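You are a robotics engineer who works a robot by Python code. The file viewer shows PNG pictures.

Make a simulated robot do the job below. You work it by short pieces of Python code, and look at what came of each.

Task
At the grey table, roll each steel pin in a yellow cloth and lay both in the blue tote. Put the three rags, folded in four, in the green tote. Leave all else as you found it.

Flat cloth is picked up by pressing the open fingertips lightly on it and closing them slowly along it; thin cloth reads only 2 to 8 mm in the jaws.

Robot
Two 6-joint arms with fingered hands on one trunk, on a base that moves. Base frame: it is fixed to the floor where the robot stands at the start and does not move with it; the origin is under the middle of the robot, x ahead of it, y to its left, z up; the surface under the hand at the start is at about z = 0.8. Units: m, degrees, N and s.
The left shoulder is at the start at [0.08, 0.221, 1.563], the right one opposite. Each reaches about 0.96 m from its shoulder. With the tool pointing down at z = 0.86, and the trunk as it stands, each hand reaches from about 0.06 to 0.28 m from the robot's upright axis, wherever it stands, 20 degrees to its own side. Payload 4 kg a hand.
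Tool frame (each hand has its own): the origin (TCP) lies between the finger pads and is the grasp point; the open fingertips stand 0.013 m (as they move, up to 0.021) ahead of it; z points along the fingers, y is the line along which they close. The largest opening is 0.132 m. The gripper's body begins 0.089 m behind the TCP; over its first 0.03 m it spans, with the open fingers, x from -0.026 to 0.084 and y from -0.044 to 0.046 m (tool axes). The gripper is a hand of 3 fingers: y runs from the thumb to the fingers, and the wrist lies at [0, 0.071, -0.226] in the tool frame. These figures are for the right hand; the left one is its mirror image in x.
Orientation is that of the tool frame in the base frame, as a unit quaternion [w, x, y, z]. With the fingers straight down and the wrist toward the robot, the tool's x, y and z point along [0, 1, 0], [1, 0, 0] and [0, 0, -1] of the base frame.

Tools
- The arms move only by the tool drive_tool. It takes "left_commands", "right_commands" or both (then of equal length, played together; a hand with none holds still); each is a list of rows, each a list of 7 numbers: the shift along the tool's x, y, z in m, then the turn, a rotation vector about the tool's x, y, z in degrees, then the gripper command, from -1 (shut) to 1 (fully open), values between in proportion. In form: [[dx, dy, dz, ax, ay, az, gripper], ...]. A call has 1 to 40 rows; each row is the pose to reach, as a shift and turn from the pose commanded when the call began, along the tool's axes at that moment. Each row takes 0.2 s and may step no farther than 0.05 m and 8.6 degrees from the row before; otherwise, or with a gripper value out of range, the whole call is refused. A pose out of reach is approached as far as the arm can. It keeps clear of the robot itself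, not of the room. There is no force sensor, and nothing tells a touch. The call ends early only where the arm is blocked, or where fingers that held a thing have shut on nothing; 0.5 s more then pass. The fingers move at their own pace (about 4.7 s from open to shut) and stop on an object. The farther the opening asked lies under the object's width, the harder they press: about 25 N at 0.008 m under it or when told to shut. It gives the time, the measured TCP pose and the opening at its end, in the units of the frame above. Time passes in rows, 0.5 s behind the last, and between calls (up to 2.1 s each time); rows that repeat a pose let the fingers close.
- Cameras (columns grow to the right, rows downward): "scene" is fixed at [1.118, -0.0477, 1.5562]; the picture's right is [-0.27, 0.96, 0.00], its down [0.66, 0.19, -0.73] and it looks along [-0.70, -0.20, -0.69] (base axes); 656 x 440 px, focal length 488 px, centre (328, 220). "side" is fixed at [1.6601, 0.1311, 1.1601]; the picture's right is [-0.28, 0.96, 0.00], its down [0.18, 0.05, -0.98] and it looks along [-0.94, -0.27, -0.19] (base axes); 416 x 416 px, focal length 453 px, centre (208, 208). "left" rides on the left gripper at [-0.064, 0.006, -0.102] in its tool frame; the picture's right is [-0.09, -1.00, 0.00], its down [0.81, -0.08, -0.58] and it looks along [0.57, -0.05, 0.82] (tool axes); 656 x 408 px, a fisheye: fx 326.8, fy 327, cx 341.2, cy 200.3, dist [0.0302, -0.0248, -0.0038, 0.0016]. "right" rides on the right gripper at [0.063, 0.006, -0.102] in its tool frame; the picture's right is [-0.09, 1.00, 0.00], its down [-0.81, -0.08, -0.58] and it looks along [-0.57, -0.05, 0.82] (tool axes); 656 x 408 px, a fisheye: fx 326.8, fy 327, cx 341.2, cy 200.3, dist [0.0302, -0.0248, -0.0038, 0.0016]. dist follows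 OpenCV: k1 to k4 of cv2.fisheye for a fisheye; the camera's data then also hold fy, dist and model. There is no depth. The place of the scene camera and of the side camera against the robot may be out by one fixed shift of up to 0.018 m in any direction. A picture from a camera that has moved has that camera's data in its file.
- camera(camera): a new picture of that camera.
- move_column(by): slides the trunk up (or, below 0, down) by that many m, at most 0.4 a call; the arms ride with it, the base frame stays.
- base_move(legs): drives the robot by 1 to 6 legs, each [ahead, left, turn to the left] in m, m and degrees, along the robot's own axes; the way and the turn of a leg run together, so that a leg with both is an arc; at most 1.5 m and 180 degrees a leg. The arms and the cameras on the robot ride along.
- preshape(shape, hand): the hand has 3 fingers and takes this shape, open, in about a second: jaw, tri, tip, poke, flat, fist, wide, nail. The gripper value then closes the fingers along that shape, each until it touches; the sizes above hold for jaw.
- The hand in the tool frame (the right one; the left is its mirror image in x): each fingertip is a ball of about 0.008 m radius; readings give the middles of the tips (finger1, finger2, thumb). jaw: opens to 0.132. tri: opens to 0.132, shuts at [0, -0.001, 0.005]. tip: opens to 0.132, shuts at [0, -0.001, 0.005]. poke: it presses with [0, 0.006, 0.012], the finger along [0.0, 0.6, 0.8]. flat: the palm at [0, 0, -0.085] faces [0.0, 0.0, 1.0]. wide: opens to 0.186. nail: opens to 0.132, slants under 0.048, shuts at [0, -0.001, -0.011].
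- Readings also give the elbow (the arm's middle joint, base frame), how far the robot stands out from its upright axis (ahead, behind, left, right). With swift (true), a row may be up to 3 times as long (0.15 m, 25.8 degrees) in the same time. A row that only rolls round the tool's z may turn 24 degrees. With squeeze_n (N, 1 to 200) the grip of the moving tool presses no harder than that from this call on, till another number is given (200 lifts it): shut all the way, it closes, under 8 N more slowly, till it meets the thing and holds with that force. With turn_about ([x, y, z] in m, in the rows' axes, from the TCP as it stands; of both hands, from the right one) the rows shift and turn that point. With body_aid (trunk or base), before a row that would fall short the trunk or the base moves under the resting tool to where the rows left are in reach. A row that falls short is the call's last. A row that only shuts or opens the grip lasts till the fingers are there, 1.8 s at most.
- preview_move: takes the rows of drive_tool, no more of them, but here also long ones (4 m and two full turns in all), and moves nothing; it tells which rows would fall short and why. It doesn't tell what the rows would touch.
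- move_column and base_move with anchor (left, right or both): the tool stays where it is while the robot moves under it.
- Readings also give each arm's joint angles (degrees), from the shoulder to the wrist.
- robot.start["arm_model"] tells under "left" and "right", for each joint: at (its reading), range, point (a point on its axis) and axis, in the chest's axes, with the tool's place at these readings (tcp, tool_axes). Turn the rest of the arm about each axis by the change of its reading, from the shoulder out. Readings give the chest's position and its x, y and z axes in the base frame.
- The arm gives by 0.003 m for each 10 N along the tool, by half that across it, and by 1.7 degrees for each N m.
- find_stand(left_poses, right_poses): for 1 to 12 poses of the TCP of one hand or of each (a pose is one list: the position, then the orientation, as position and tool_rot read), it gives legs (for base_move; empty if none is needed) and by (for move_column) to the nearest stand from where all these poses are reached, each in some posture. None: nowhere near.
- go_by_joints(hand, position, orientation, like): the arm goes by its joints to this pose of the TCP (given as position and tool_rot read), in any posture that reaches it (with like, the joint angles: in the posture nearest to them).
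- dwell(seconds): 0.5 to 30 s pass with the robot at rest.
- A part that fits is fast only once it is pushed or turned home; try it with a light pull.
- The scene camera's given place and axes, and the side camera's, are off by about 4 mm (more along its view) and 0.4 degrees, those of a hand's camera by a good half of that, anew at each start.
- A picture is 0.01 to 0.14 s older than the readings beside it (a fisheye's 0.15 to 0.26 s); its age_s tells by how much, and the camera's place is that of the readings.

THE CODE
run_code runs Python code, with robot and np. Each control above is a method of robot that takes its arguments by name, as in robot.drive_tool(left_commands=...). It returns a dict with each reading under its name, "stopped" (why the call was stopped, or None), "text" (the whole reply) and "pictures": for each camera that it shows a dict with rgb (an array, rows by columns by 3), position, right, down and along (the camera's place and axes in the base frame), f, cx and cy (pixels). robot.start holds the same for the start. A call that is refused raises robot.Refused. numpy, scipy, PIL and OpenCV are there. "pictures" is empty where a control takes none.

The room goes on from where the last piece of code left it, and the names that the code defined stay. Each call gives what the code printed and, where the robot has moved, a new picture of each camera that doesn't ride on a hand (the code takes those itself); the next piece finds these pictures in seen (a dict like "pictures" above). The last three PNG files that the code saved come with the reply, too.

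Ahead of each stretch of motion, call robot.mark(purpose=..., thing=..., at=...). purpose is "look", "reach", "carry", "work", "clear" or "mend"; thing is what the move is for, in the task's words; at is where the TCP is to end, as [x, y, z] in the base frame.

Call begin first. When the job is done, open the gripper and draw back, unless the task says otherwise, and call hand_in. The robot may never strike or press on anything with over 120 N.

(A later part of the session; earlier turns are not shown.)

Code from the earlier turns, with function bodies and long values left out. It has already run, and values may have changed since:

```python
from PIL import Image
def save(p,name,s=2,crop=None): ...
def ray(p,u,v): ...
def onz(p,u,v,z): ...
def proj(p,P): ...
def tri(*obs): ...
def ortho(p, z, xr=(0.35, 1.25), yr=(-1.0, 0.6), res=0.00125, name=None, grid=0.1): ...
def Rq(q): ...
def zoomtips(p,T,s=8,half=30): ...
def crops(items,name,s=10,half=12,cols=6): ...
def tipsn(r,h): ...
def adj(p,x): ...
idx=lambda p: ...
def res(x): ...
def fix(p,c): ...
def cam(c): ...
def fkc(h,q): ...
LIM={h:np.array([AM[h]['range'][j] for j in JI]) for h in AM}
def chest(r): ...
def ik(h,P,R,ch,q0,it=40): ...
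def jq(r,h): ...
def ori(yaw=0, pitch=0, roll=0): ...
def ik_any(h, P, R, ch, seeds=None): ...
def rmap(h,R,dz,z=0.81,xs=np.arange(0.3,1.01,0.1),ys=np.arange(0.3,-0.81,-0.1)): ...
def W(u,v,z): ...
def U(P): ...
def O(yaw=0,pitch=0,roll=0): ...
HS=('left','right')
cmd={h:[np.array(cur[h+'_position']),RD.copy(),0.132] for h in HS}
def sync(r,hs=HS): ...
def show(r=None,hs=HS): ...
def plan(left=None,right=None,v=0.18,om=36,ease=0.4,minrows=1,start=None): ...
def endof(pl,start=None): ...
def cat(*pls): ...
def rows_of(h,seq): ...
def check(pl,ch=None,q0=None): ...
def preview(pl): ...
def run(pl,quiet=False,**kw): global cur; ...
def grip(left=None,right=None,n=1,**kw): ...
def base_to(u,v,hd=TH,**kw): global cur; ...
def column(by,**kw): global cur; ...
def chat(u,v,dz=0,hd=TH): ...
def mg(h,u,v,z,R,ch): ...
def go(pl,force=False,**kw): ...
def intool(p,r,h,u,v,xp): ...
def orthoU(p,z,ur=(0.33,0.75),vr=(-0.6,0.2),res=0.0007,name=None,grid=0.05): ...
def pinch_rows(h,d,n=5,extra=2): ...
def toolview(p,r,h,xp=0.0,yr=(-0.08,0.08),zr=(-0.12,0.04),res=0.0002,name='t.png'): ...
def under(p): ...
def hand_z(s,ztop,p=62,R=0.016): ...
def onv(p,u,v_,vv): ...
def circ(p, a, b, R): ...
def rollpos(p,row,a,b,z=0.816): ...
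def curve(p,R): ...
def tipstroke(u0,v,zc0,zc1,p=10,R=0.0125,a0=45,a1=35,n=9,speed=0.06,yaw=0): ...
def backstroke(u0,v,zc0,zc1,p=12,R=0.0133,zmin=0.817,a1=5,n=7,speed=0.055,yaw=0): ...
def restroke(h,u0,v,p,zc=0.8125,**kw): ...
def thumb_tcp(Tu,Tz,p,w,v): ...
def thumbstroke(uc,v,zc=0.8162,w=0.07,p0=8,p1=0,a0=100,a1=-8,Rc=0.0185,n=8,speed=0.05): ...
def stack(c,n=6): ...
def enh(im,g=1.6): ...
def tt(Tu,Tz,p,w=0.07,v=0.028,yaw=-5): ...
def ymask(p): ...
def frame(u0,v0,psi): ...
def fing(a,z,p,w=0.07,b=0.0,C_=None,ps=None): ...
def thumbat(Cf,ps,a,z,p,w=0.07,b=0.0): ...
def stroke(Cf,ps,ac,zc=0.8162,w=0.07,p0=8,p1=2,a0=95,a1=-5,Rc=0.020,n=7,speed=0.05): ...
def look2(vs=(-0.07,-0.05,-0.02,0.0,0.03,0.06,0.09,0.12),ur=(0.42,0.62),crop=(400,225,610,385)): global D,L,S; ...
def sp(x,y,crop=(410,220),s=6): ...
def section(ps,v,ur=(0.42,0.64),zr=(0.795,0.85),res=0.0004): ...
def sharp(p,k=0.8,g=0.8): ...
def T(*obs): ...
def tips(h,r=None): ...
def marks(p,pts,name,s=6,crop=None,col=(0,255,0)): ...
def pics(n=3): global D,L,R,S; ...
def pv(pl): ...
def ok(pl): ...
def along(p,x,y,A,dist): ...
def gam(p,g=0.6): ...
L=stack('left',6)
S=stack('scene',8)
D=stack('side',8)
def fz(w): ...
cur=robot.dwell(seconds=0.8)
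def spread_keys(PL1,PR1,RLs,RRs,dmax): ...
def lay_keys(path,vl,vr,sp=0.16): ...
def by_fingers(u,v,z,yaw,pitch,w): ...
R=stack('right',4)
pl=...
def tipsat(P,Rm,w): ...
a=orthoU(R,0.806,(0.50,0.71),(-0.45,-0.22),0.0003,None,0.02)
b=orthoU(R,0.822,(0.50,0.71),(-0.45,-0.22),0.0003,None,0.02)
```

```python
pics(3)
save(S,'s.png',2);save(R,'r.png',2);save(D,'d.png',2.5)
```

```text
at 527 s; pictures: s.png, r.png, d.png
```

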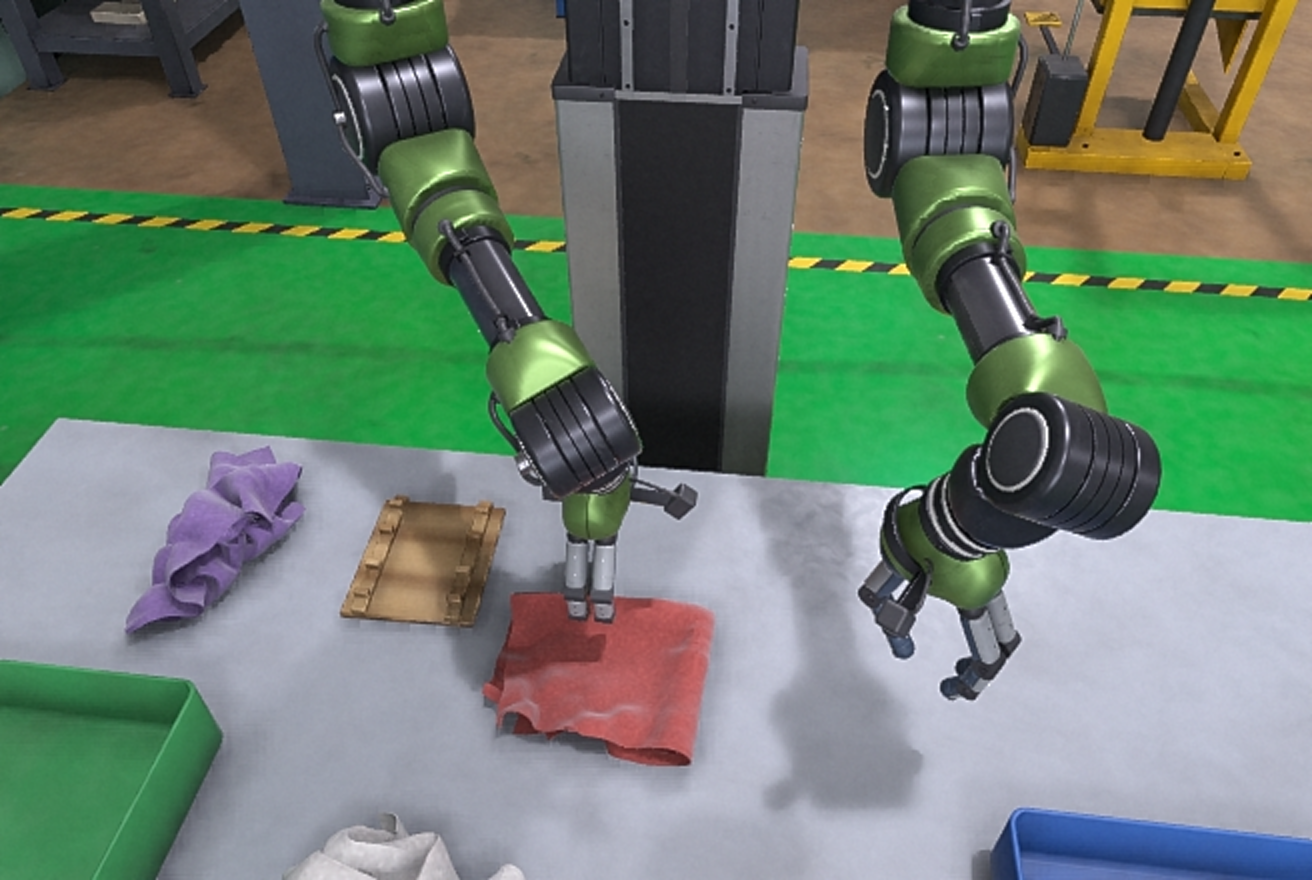

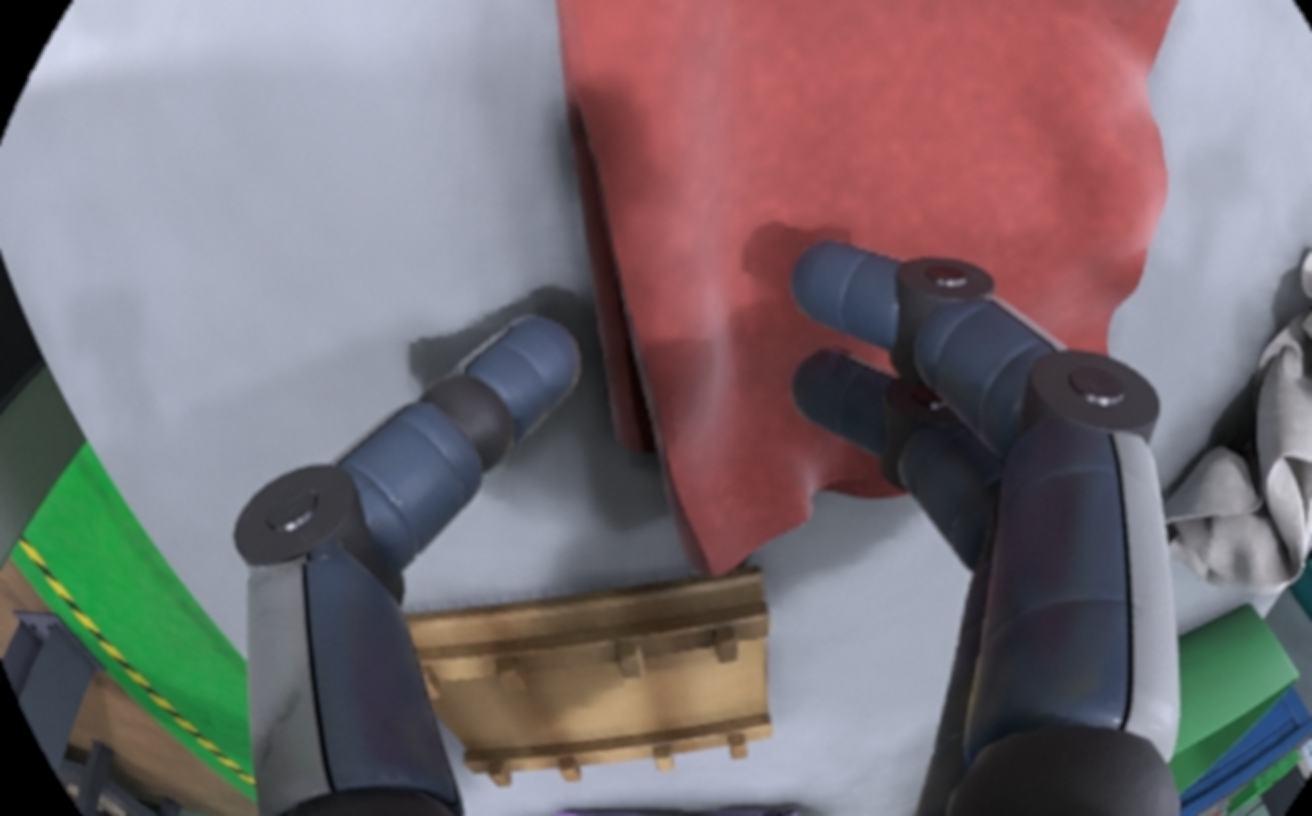

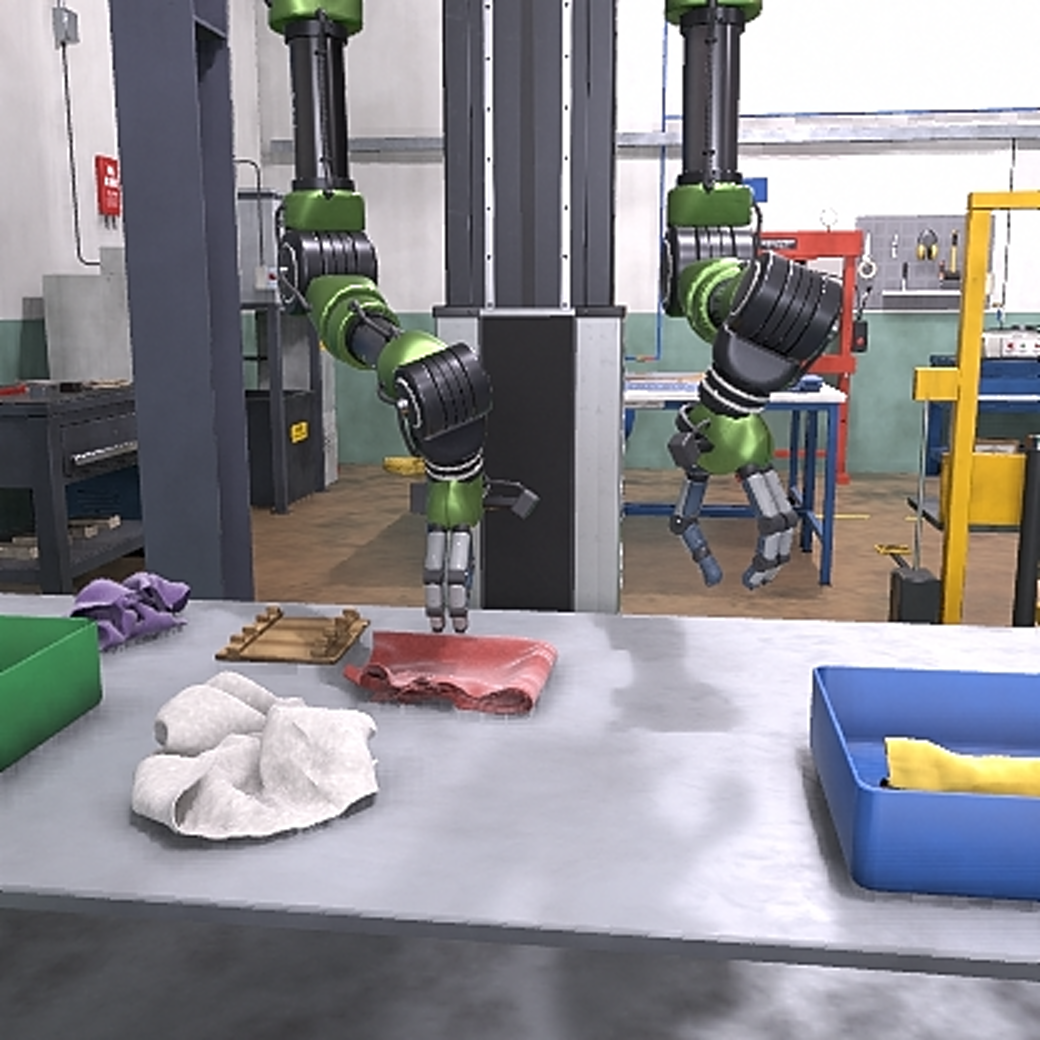

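```python
robot.mark(purpose='reach',thing='red rag',at=W(0.564,-0.332,0.815).tolist())
pl=plan(right=[(W(0.564,-0.332,0.815),O(0,5.5),0.04,0.08)])
P0=W(0.564,-0.332,0.815);P1=W(0.584,-0.332,0.8145)
for i in range(9):
    t=min(1,(i+1)/7)
    pl['right'].append((P0+(P1-P0)*t,O(0,5.5+6.5*t),0.0))
go(pl,squeeze_n=20)
R0=cam('right')
robot.mark(purpose='carry',thing='red rag',at=W(0.59,-0.332,0.865).tolist())
go(plan(right=[(W(0.59,-0.332,0.865),O(0,16),0,0.1)]))
pics(3)
save(R0,'r0.png',2);save(R,'r.png',2);save(D,'d.png',6,(100,200,280,320))
```

```text
right 14 rows margins [11, 12, 14, 15, 16, 17, 17, 18, 19, 19, 20, 21, 21, 21] q end [-35.  -4.  74.  16. -94.  34.] maxdq 4
NOTE ["right joints allow a turn about the tool's z of: [120.0, -210.0]"]
t 530.1 stopped None base [0.3008, -0.2602, 9.1] chest z 1.5773
  right uvz [ 0.5845 -0.3312  0.8166] err mm [0.5 0.8 2.1] deg [-0.2  0.2  0.1] w 0.0 tips [[0.0114, 0.0037, 0.0055], [-0.012, 0.0052, 0.0063], [0.0004, -0.0113, 0.0035]] q [-35.6, -3.2, 0.0, 73.9, 16.0, -94.1, 33.9]
right 5 rows margins [20, 19, 17, 16, 15] q end [-36.  -8.  88.  14. -99.  37.] maxdq 5
NOTE ["right joints allow a turn about the tool's z of: [110.0, -210.0]"]
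t 531.6 stopped None base [0.3008, -0.2602, 9.1] chest z 1.5773
  right uvz [ 0.5901 -0.3314  0.8648] err mm [ 0.1  0.6 -0.2] deg [-0.2  0.2  0. ] w 0.0 tips [[0.0114, 0.0037, 0.0055], [-0.012, 0.0052, 0.0063], [-0.0003, -0.0109, 0.0032]] q [-36.8, -7.5, 0.0, 87.1, 14.3, -99.1, 37.1]
at 532 s; pictures: scene, side, r0.png, r.png, d.png
```

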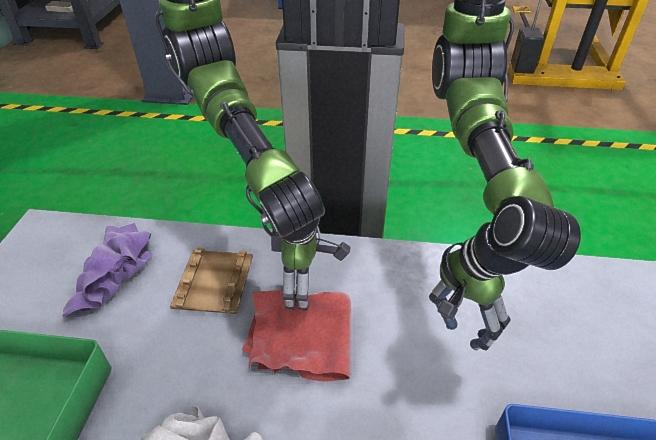

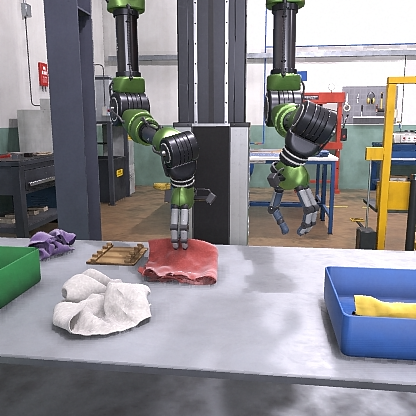

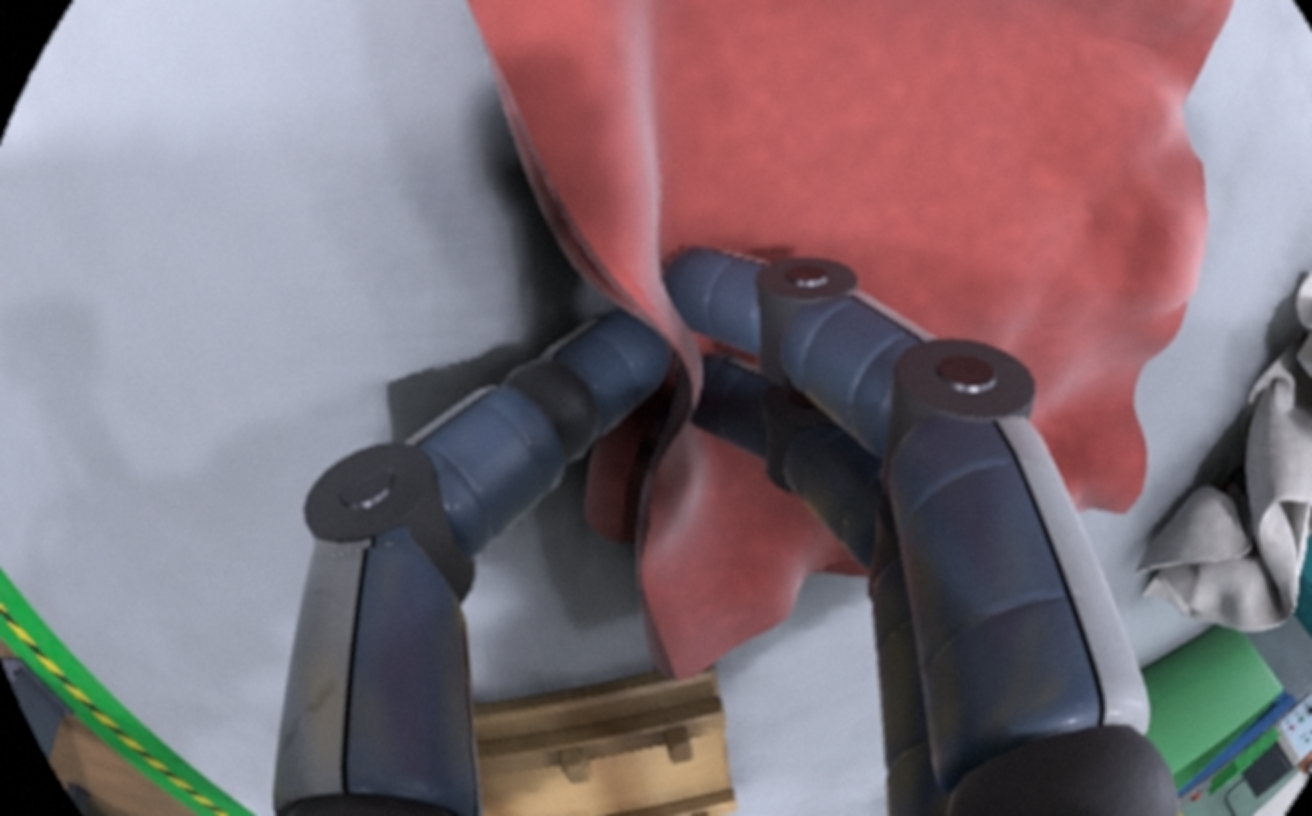

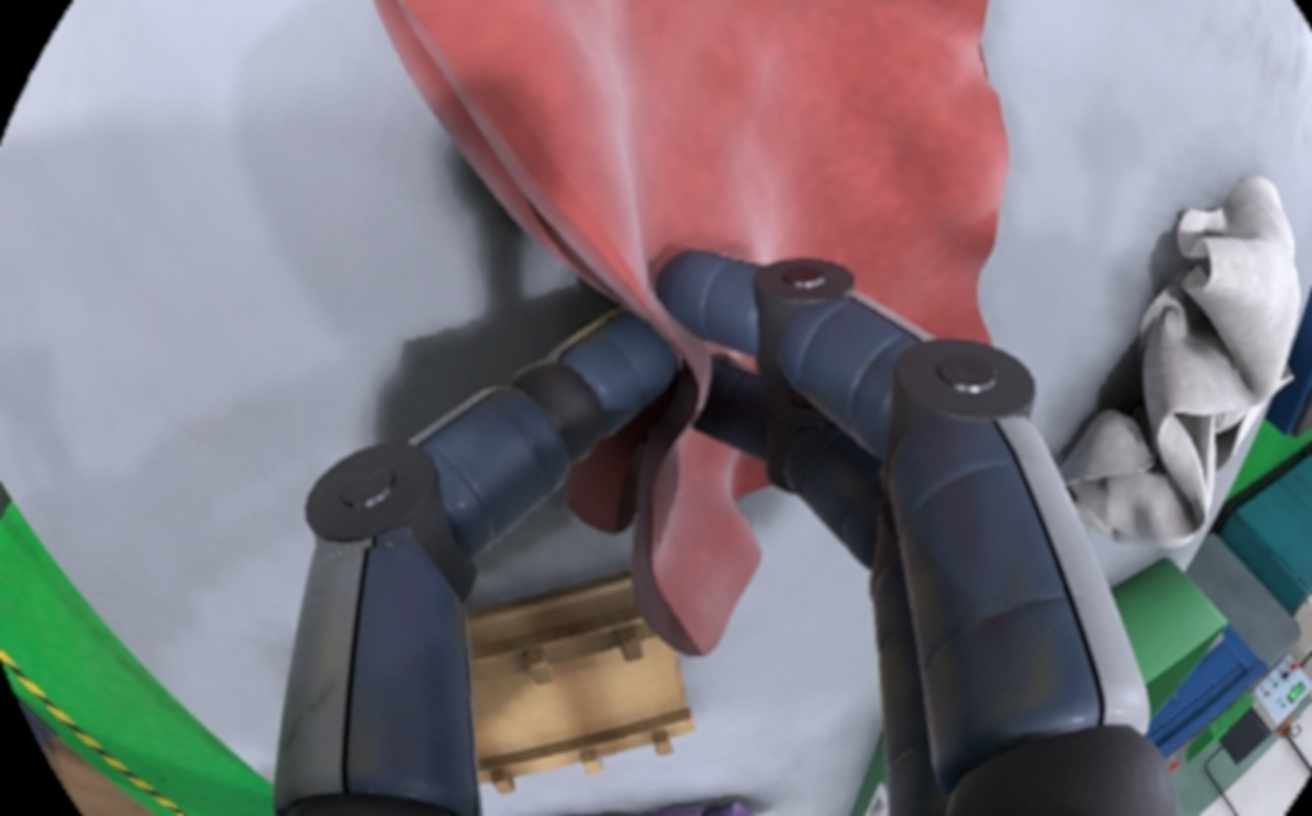

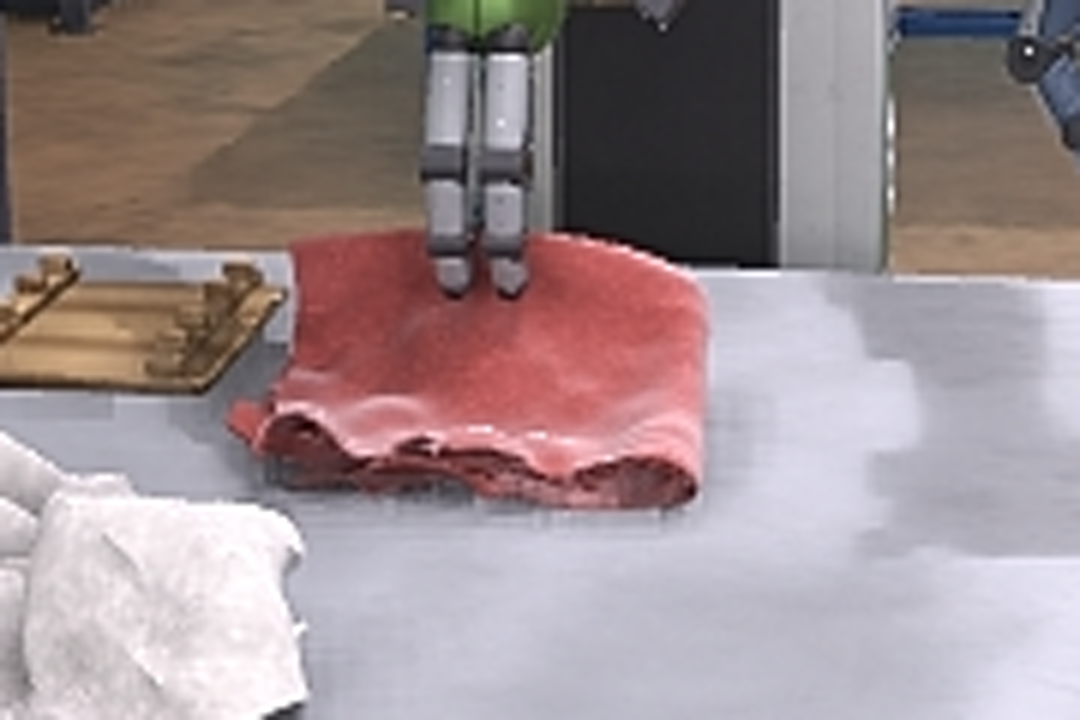

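```python
ch=chest(cur)
for dz in (0.015,-0.03,-0.065,-0.1):
    c=chat(0.257,-0.303,dz,9.1)
    print(dz,[[mg('right',u,v,z,O(90,p),c) for (v,z,p) in ((-0.74,1.05,0),(-0.74,1.05,15),(-0.77,0.95,0),(-0.83,0.87,0),(-0.89,0.825,0),(-0.89,0.825,-12))] for u in (0.82,0.85)])
S=stack('scene',6);D=stack('side',8)
save(gam(S,1.8),'s.png',7,(120,380,290,440));save(gam(D,3),'d.png',10,(45,260,165,345));save(np.rot90(gam(R,1.2)[70:300,510:656]),'r.png',5)
```

```text
0.015 [[25, 22, 41, 16, None, None], [27, 24, 43, None, None, None]]
-0.03 [[20, 16, 35, 43, None, None], [21, 18, 36, 28, None, None]]
-0.065 [[16, 11, 30, 47, 16, -5], [17, 13, 32, 43, None, None]]
-0.1 [[12, 7, 26, 42, 38, 42], [13, 9, 27, 44, 17, -6]]
at 532 s; pictures: s.png, d.png, r.png
```

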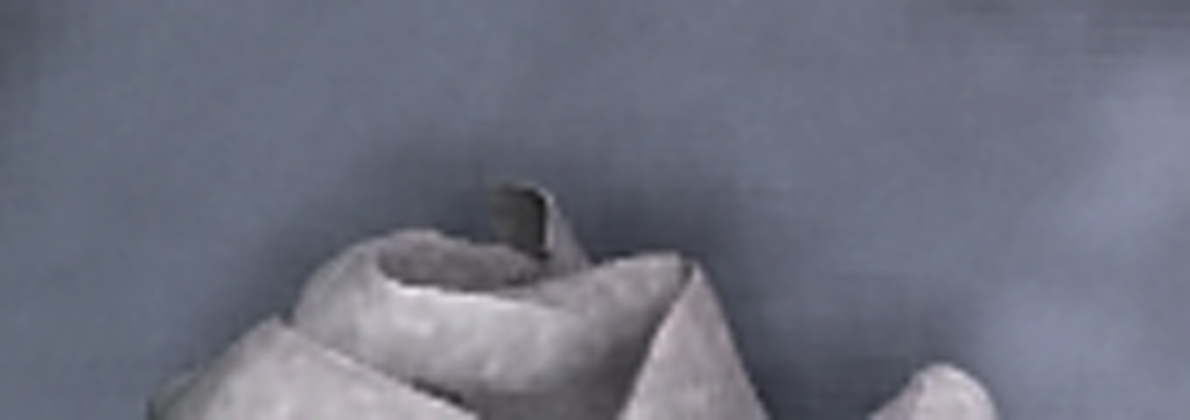

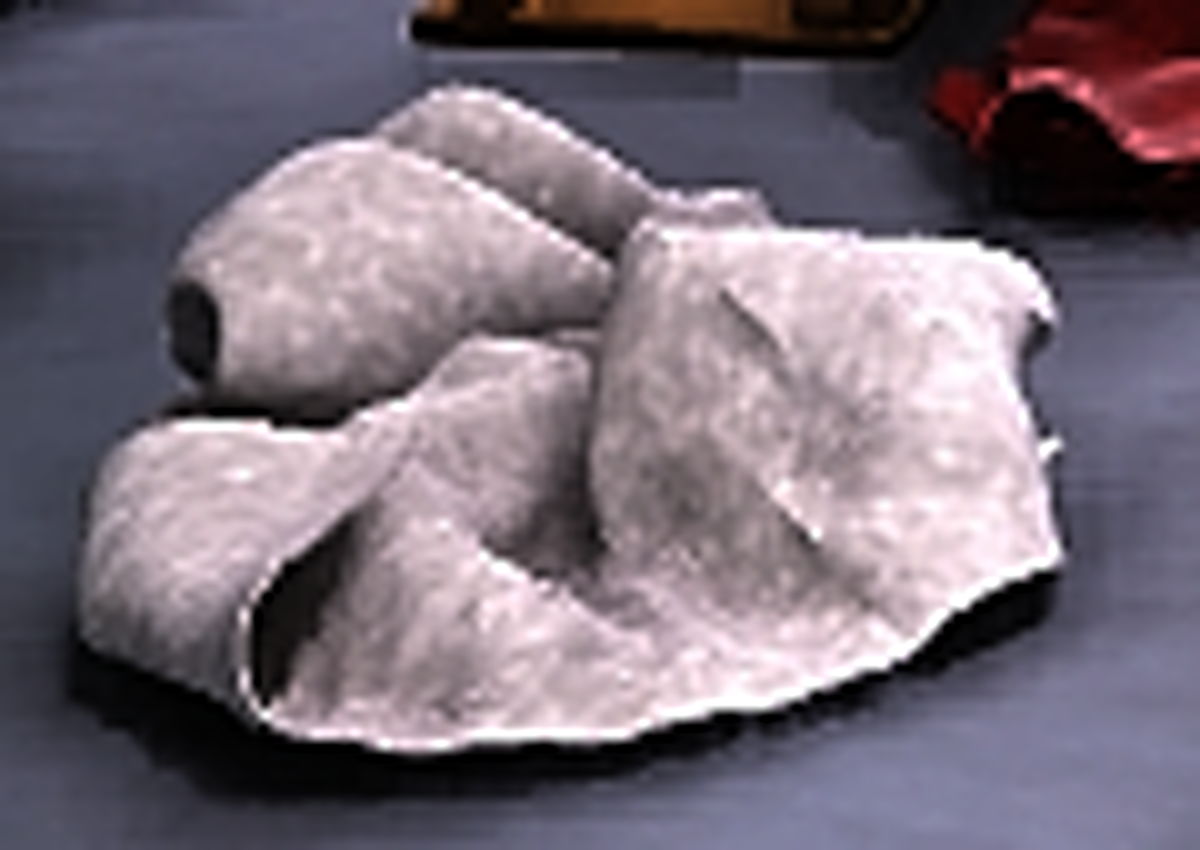

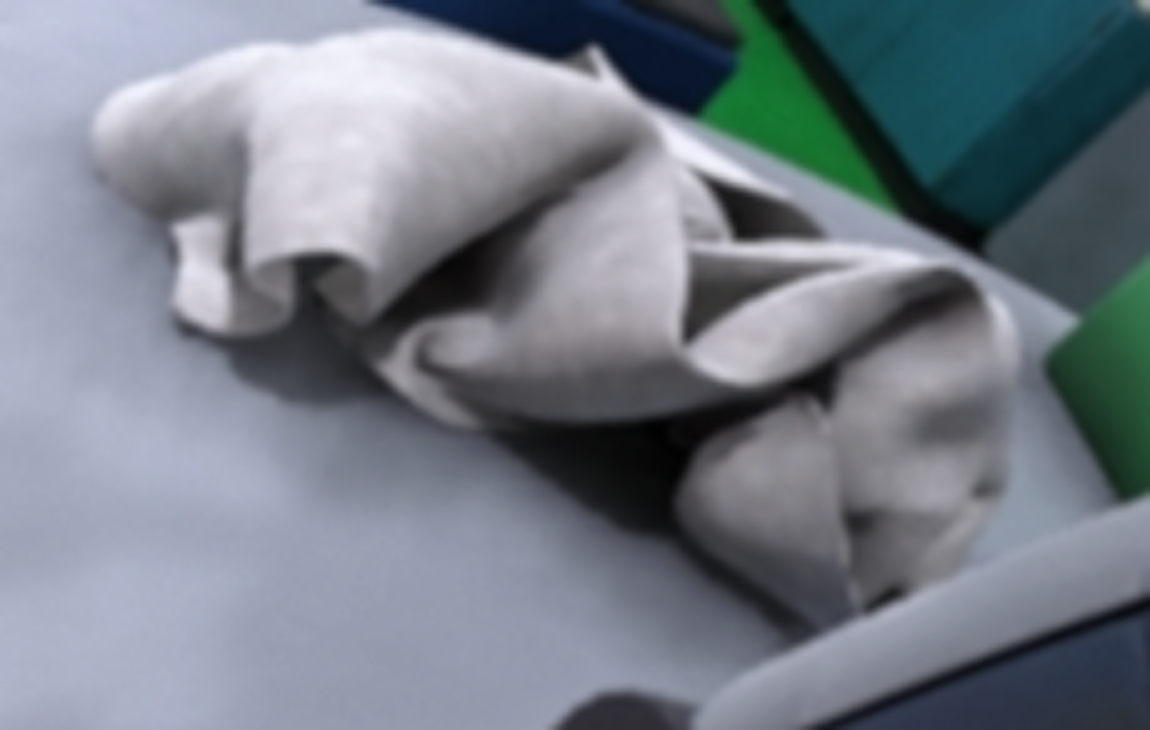

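```python
kr=[(W(0.635,-0.345,0.975),O(4,30),0,0.14),(W(0.72,-0.50,1.06),O(48,28),0),(W(0.84,-0.735,1.095),O(90,0),0)]
kl=[(W(0.67,-0.06,0.98),O(62,10,-10),0.035),(W(0.74,-0.13,1.06),O(76,6,-28),0.035),(W(0.84,-0.25,1.10),O(90,0,-45),0.035)]
pl=plan(left=kl,right=kr)
q=check(pl)
for k in pl: print(robot.preview_move(**{k+'_commands':rows_of(k,pl[k][:40])})['text'][:300])
```

```text
left 20 rows margins [3, 3, 3, 4, 4, 5, 7, 9, 12, 15, 19, 23, 27, 30, 30, 31, 33, 35, 36, 37] q end [-17.  -3. 110.  33. -59.  84.] maxdq 5
right 20 rows margins [15, 13, 11, 10, 9, 6, 2, 0, -2, -4, -4, -4, -4, -2, 0, 3, 8, 14, 18, 20] q end [  17.   23.   86.  -38.  -95. -114.] maxdq 16
every row is in reach
left fingertips at the last pose, as now bent (base frame): [[0.877, -0.093, 1.105], [0.86, -0.096, 1.088], [0.875, -0.141, 1.097]]
right hand would fall short: row 9, 10, 11, 12, 13, 14, 15, 16, 17 (row 9: joint 5 at its end (1 is at the shoulder); short by 0.025 m and 5.0 degrees; another posture of the arm reaches the last pose; with body_aid the robot looks for a place from which the rows are in reach)
right fingertips at th
at 532 s; pictures: scene, side
```

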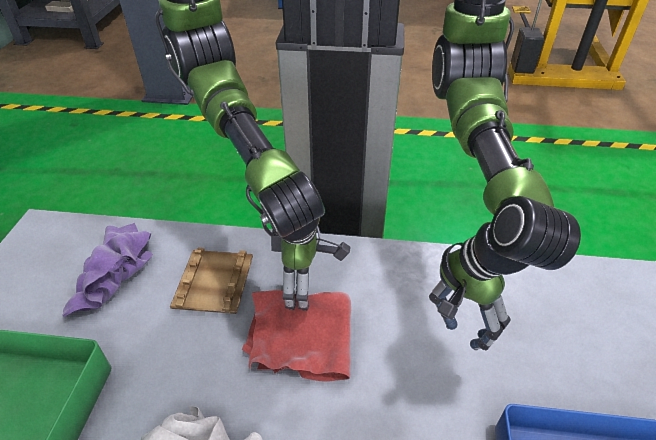

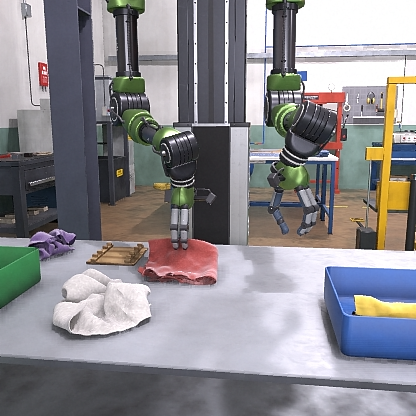

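```python
kr=[(W(0.645,-0.345,0.975),O(4,30),0,0.14),(W(0.75,-0.50,1.055),O(48,22,-10),0),(W(0.845,-0.745,1.095),O(90,0),0)]
pl=plan(left=kl,right=kr)
robot.mark(purpose='carry',thing='red rag',at=W(0.845,-0.745,1.095).tolist())
go(pl)
pics(3)
save(L,'l.png',2);save(R,'r.png',2);save(D,'d.png',5,(0,100,220,350))
```

```text
left 20 rows margins [3, 3, 3, 4, 4, 5, 7, 9, 12, 15, 19, 23, 27, 30, 30, 31, 33, 35, 36, 37] q end [-17.  -3. 110.  33. -59.  84.] maxdq 5
right 20 rows margins [15, 13, 11, 10, 9, 6, 1, -1, -4, -4, -3, -2, -1, 0, 3, 7, 11, 16, 20, 21] q end [  18.   24.   84.  -38.  -94. -114.] maxdq 15
right hand would fall short: row 8, 9, 10, 11, 12, 13, 14, 15, 16 (row 8: joint 5 at its end (1 is at the shoulder); short by 0.012 m and 2.0 degrees; another posture of the arm reaches the last pose; with body_aid the robot looks for a place from which the rows are in reach)
left fingertips at the last pose, as now bent (base frame): [[0.877, -0.093, 1.105], [0.86, -0.096, 1.088], [0.875, -0.141, 1.097]]
right fingertips at the last pose, as now bent (base frame): [[0.936, -0.604, 1.09], [0.96, -0.6, 1.089], [0.95, -0.616, 1.091]]
Traceback (most recent call last):
  File "code214", line 4, in <module>
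    go(pl)
    ~~^^^^
  File "code13", line 6, in go
    print(pv);raise RuntimeError('preview')
              ^^^^^^^^^^^^^^^^^^^^^^^^^^^^^
RuntimeError: preview
at 532 s; pictures: scene, side
```

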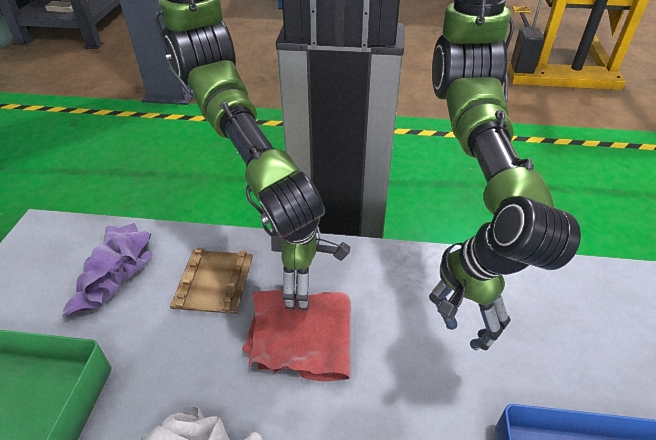

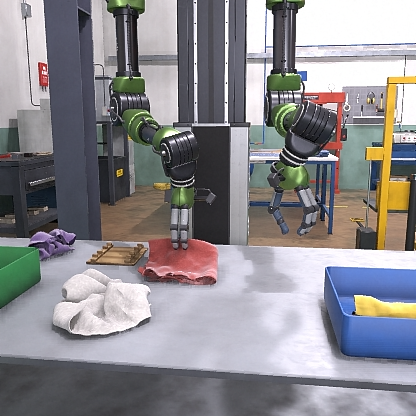

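```python
for vias in ([(0.645,-0.345,0.975,O(0,36)),(0.75,-0.50,1.05,O(35,32,-14))],
             [(0.655,-0.345,0.975,O(0,35)),(0.77,-0.50,1.05,O(40,26,-14))],
             [(0.655,-0.345,0.975,O(0,35)),(0.78,-0.52,1.055,O(45,22,-20))]):
    kr=[(W(*vias[0][:3]),vias[0][3],0,0.14),(W(*vias[1][:3]),vias[1][3],0),(W(0.845,-0.745,1.095),O(90,0),0)]
    check(plan(right=kr))
```

```text
right 22 rows margins [15, 15, 14, 14, 15, 14, 10, 6, 4, 3, 4, 3, 2, 2, 3, 4, 7, 10, 13, 17, 20, 21] q end [  18.   24.   84.  -38.  -94. -114.] maxdq 13
right 21 rows margins [15, 14, 14, 13, 14, 12, 7, 3, 1, 0, 0, 0, 0, 1, 3, 5, 9, 12, 17, 20, 21] q end [  18.   24.   84.  -38.  -94. -114.] maxdq 13
right 21 rows margins [15, 14, 14, 13, 14, 12, 7, 2, 0, 0, 0, 2, 2, 3, 5, 7, 10, 13, 17, 20, 21] q end [  18.   24.   84.  -38.  -94. -114.] maxdq 13
at 532 s; pictures: none, as the robot has not moved
```

```python
kr=[(W(0.655,-0.345,0.975),O(0,36),0,0.14),(W(0.76,-0.50,1.05),O(32,35,-14),0),(W(0.845,-0.745,1.095),O(90,0),0)]
pl=plan(left=kl,right=kr)
robot.mark(purpose='carry',thing='red rag',at=W(0.845,-0.745,1.095).tolist())
go(pl)
pics(3)
save(L,'l.png',2);save(R,'r.png',2);save(D,'d.png',5,(0,100,220,350))
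```

```text
left 23 rows margins [3, 3, 3, 4, 4, 5, 6, 8, 11, 14, 18, 22, 25, 28, 30, 31, 31, 32, 33, 34, 35, 37, 37] q end [-17.  -3. 110.  33. -59.  84.] maxdq 4
right 23 rows margins [15, 15, 14, 14, 15, 15, 11, 8, 6, 6, 6, 5, 4, 3, 3, 4, 5, 8, 10, 14, 17, 20, 21] q end [  18.   24.   84.  -38.  -94. -114.] maxdq 12
NOTE ["left joints allow a turn about the tool's z of: [280.0, -50.0]", "right joints allow a turn about the tool's z of: [40.0, -60.0]"]
t 537.7 stopped None base [0.3008, -0.2602, 9.1] chest z 1.5773
  left uvz [ 0.8406 -0.2488  1.0991] err mm [ 0.6  1.2 -0.9] deg [ 0.1  0.1 -0.2] w 0.0338 tips [[-0.0125, 0.0251, 0.0059], [0.0121, 0.026, 0.0056], [0.0001, -0.0273, 0.004]] q [-16.1, -3.5, 0.0, 109.8, 33.6, -59.1, 83.4]
  right uvz [ 0.8449 -0.7446  1.0948] err mm [-0.1  0.4 -0.2] deg [-0.1  0.1 -0.1] w 0.0 tips [[0.0121, 0.0026, 0.005], [-0.012, 0.0046, 0.0045], [0.0001, -0.0091, 0.0027]] q [17.2, 23.8, 0.0, 84.7, -38.3, -94.0, -114.3]
at 538 s; pictures: scene, side, l.png, r.png, d.png
```

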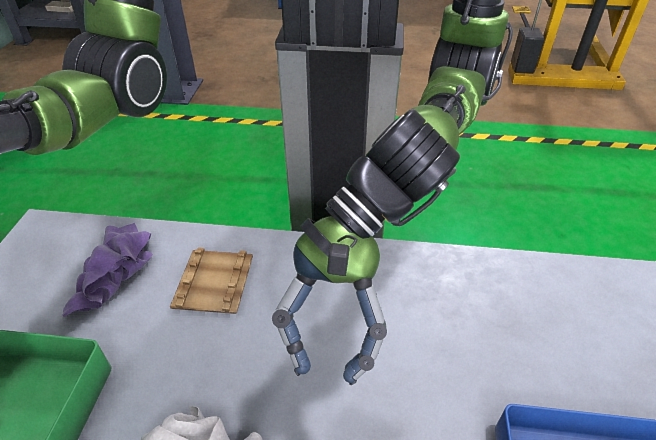

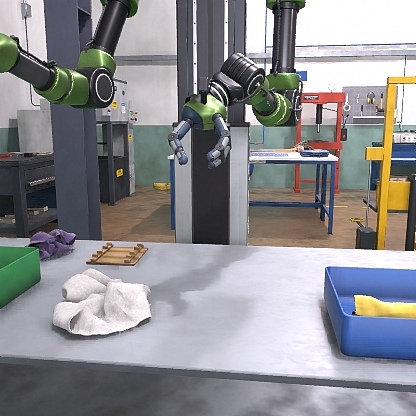

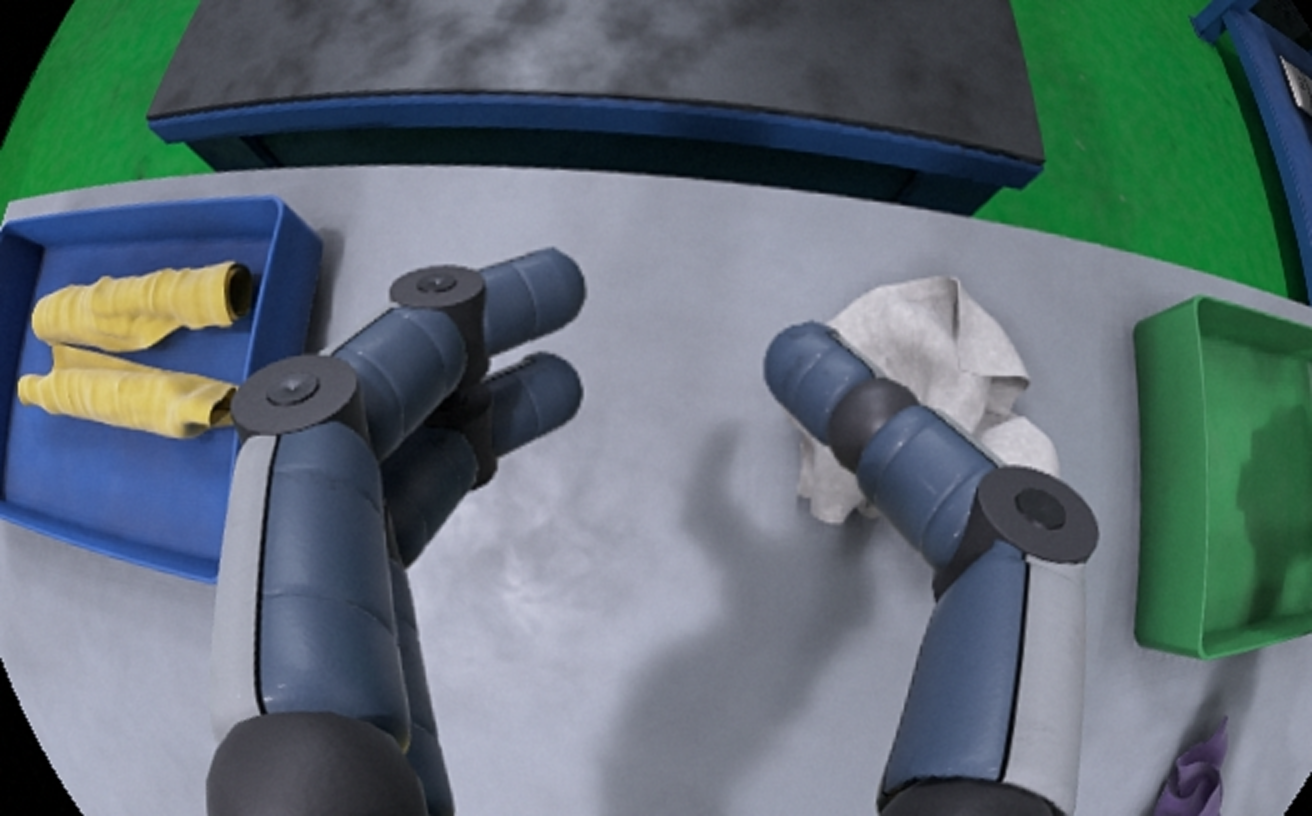

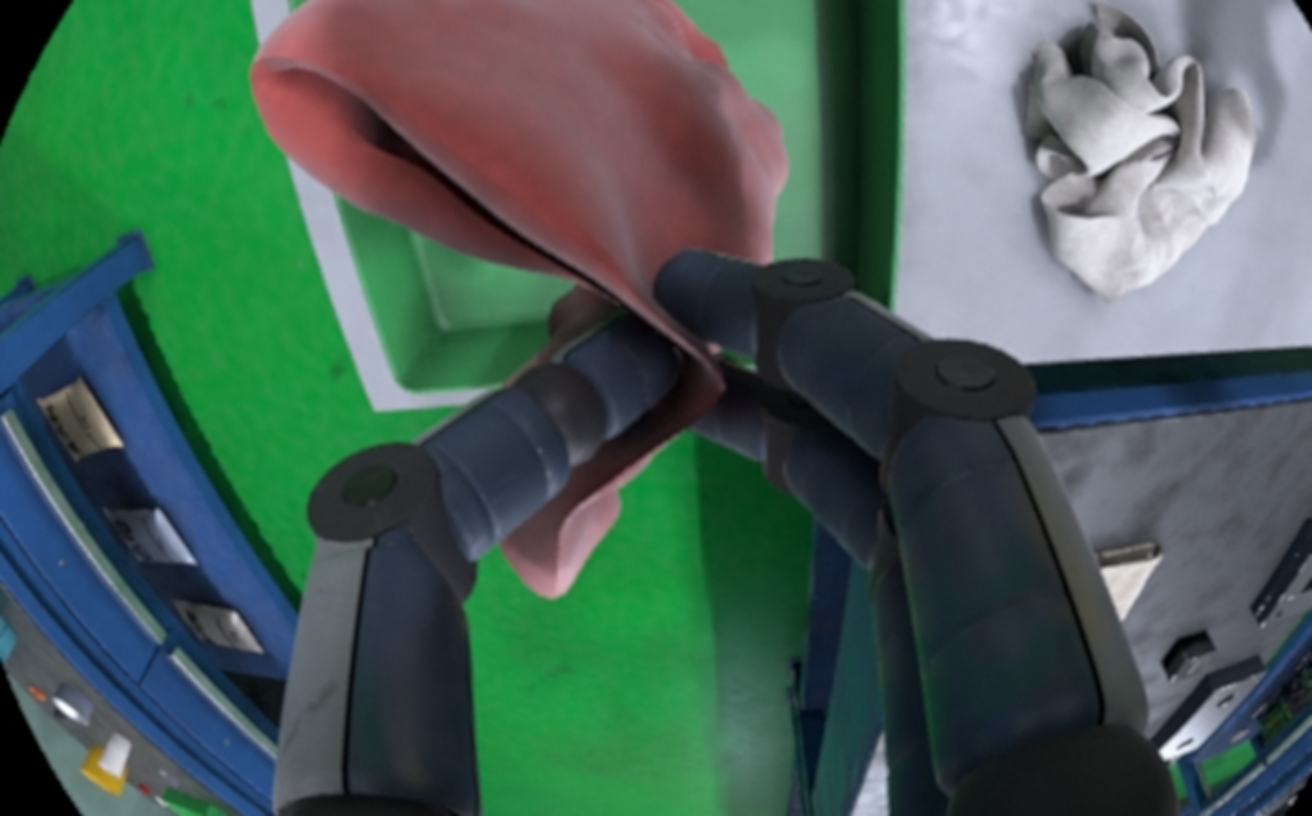

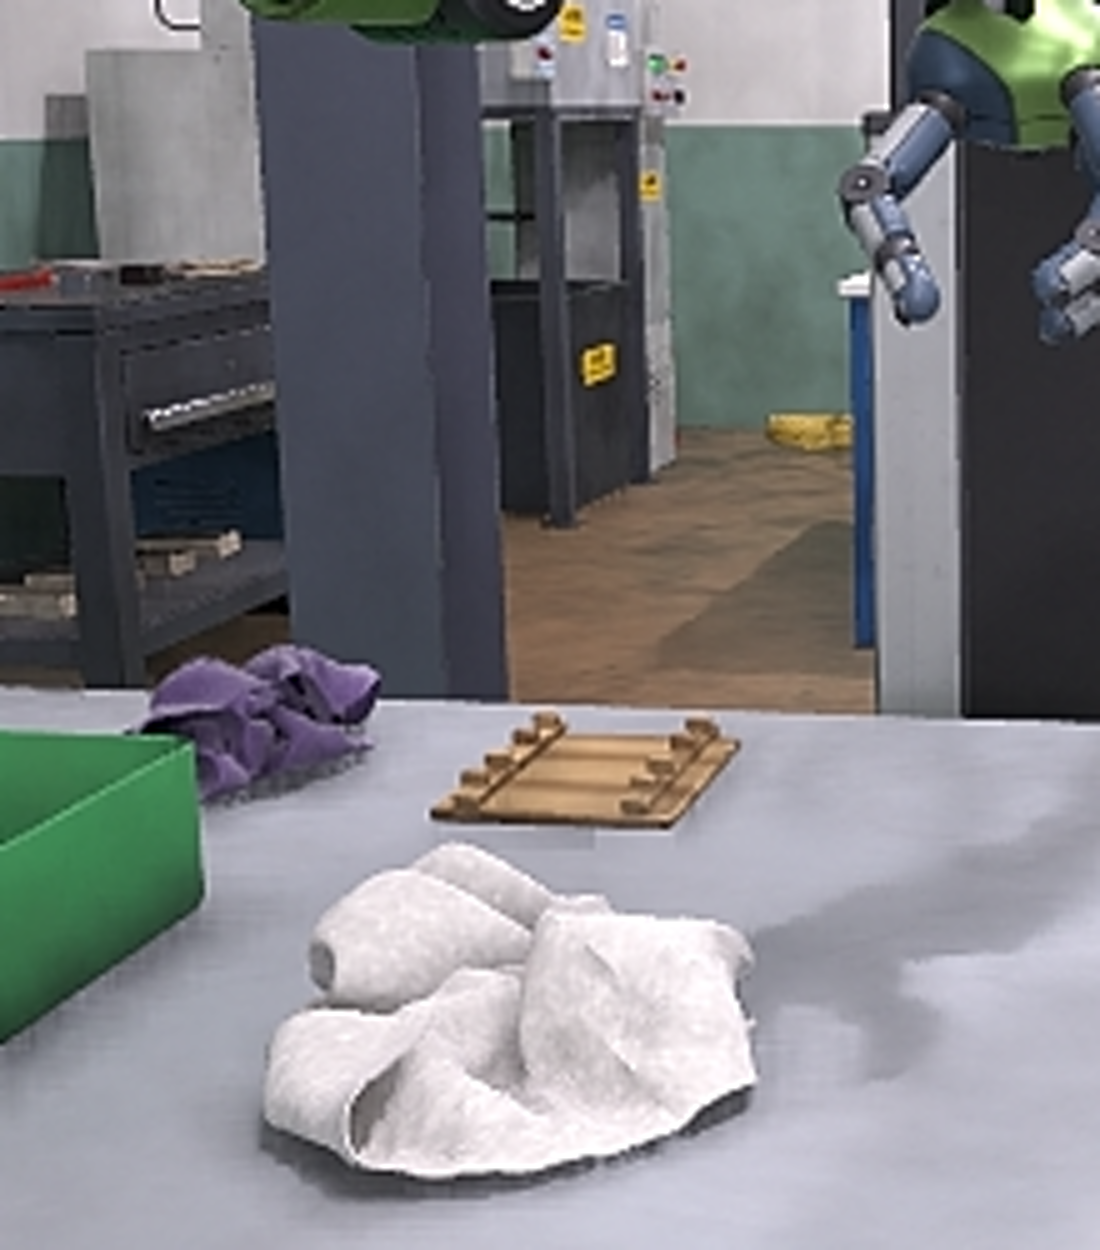

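```python
Rw1=R;Lw1=L
for px,z in (((200,194),0.876),((168,100),0.876),((250,193),0.876),((221,165),0.804),((450,50),0.876),((446,140),0.876),((410,60),0.804),((392,80),0.96),((385,125),0.96),((186,205),0.8)):
    print(px,z,U(onz(R,*px,z)).round(3))
for px,z in (((599,149),0.876),((599,328),0.876),((568,165),0.8),((568,320),0.8)):
    print('L',px,U(onz(L,*px,z)).round(3))
print(T((R,127,37),(R,127,37)) if False else '')
save(gam(stack('right',6),1.3),'r.png',7,(500,0,640,160))
```

```text
(200, 194) 0.876 [ 0.98  -0.934  0.876]
(168, 100) 0.876 [ 0.855 -0.935  0.876]
(250, 193) 0.876 [ 0.985 -0.868  0.876]
(221, 165) 0.804 [ 0.979 -0.928  0.804]
(450, 50) 0.876 [ 0.837 -0.636  0.876]
(446, 140) 0.876 [ 0.936 -0.636  0.876]
(410, 60) 0.804 [ 0.861 -0.663  0.804]
(392, 80) 0.96 [ 0.844 -0.706  0.96 ]
(385, 125) 0.96 [ 0.88  -0.713  0.96 ]
(186, 205) 0.8 [ 1.045 -1.014  0.8  ]
L (599, 149) [ 0.979 -0.645  0.876]
L (599, 328) [ 0.718 -0.638  0.876]
L (568, 165) [ 0.974 -0.642  0.8  ]
L (568, 320) [ 0.72 -0.64  0.8 ]
at 538 s; pictures: r.png
```

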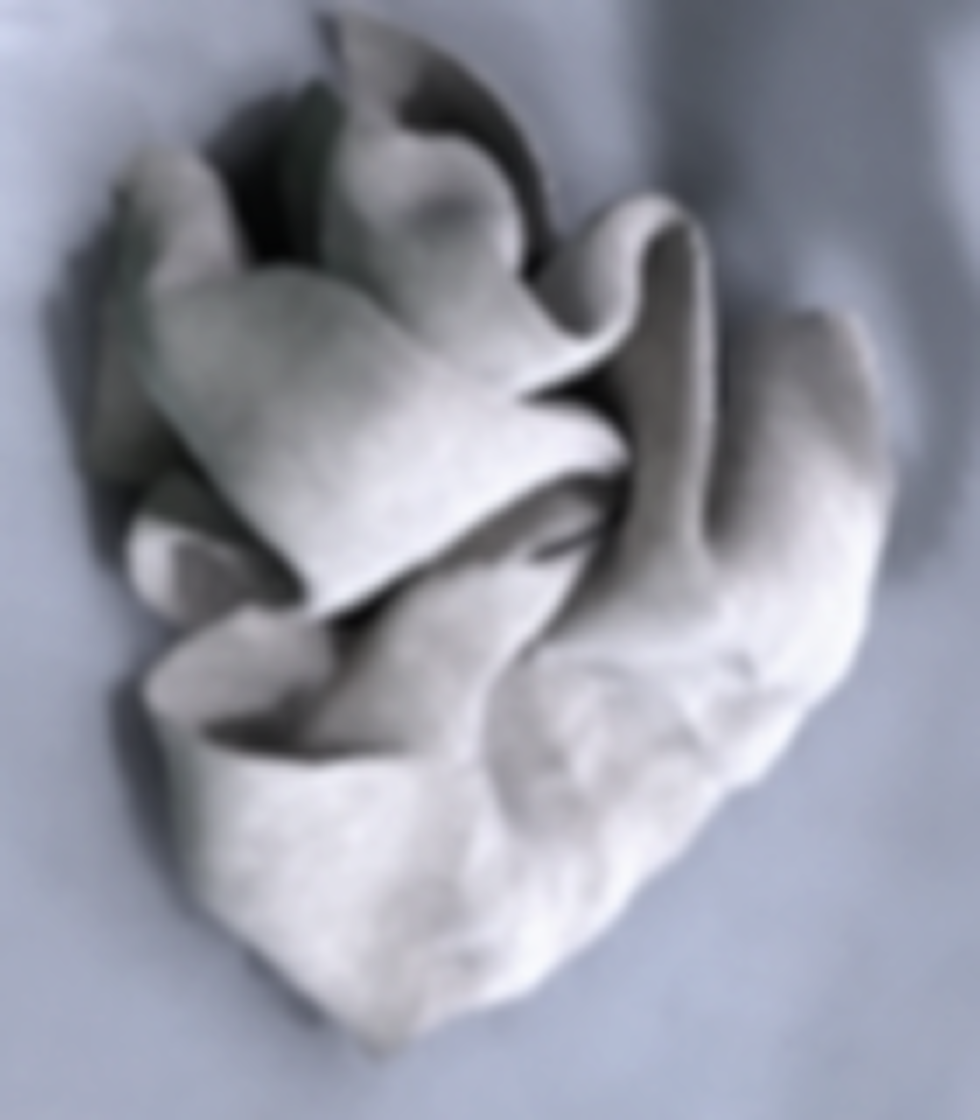

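```python
for by in (-0.115,-0.135):
    c0=chest(cur);c1=(c0[0]+np.array([0,0,by]),c0[1])
    st={h:[cmd[h][0]+np.array([0,0,by]),cmd[h][1],cmd[h][2]] for h in HS}
    pl=plan(right=[(W(0.845,-0.775,0.93),O(90,6),0),(W(0.845,-0.83,0.875),O(90,8),0),(W(0.845,-0.862,0.826),O(90,0),0),(W(0.845,-0.875,0.829),O(90,-14),0.03,0.05),(W(0.845,-0.87,0.92),O(90,-10),0.03)],start=st)
    check(pl,c1)
    print(ik('right',W(0.845,-0.875,0.829),O(90,-14),c1,jq(cur,'right')))
print(LIM)
```

```text
right 12 rows margins [22, 25, 30, 36, 43, 40, 38, 38, 41, 48, 43, 42] q end [  26.   28.   65.  -46.  -73. -109.] maxdq 12
(array([ 25.01835558,  33.66575181,  38.41433376, -58.16490639,
       -60.04779576, -88.91593775]), np.float64(5.162930319579566e-05), np.float64(36.414333757831734))
right 12 rows margins [22, 25, 29, 35, 42, 45, 45, 45, 48, 45, 41, 39] q end [  26.   28.   68.  -46.  -75. -112.] maxdq 9
(array([ 25.01890855,  31.44270124,  45.84251229, -55.7915301 ,
       -62.88814251, -93.88336975]), np.float64(9.29599251340214e-06), np.float64(43.84251229072487))
{'left': array([[-107.,  107.],
       [ -66.,  124.],
       [   2.,  147.],
       [-164.,  164.],
       [-115.,  115.],
       [-172.,  172.]]), 'right': array([[-107.,  107.],
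       [ -66.,  124.],
       [   2.,  147.],
       [-164.,  164.],
       [-115.,  115.],
       [-172.,  172.]])}
at 538 s; pictures: none, as the robot has not moved
```

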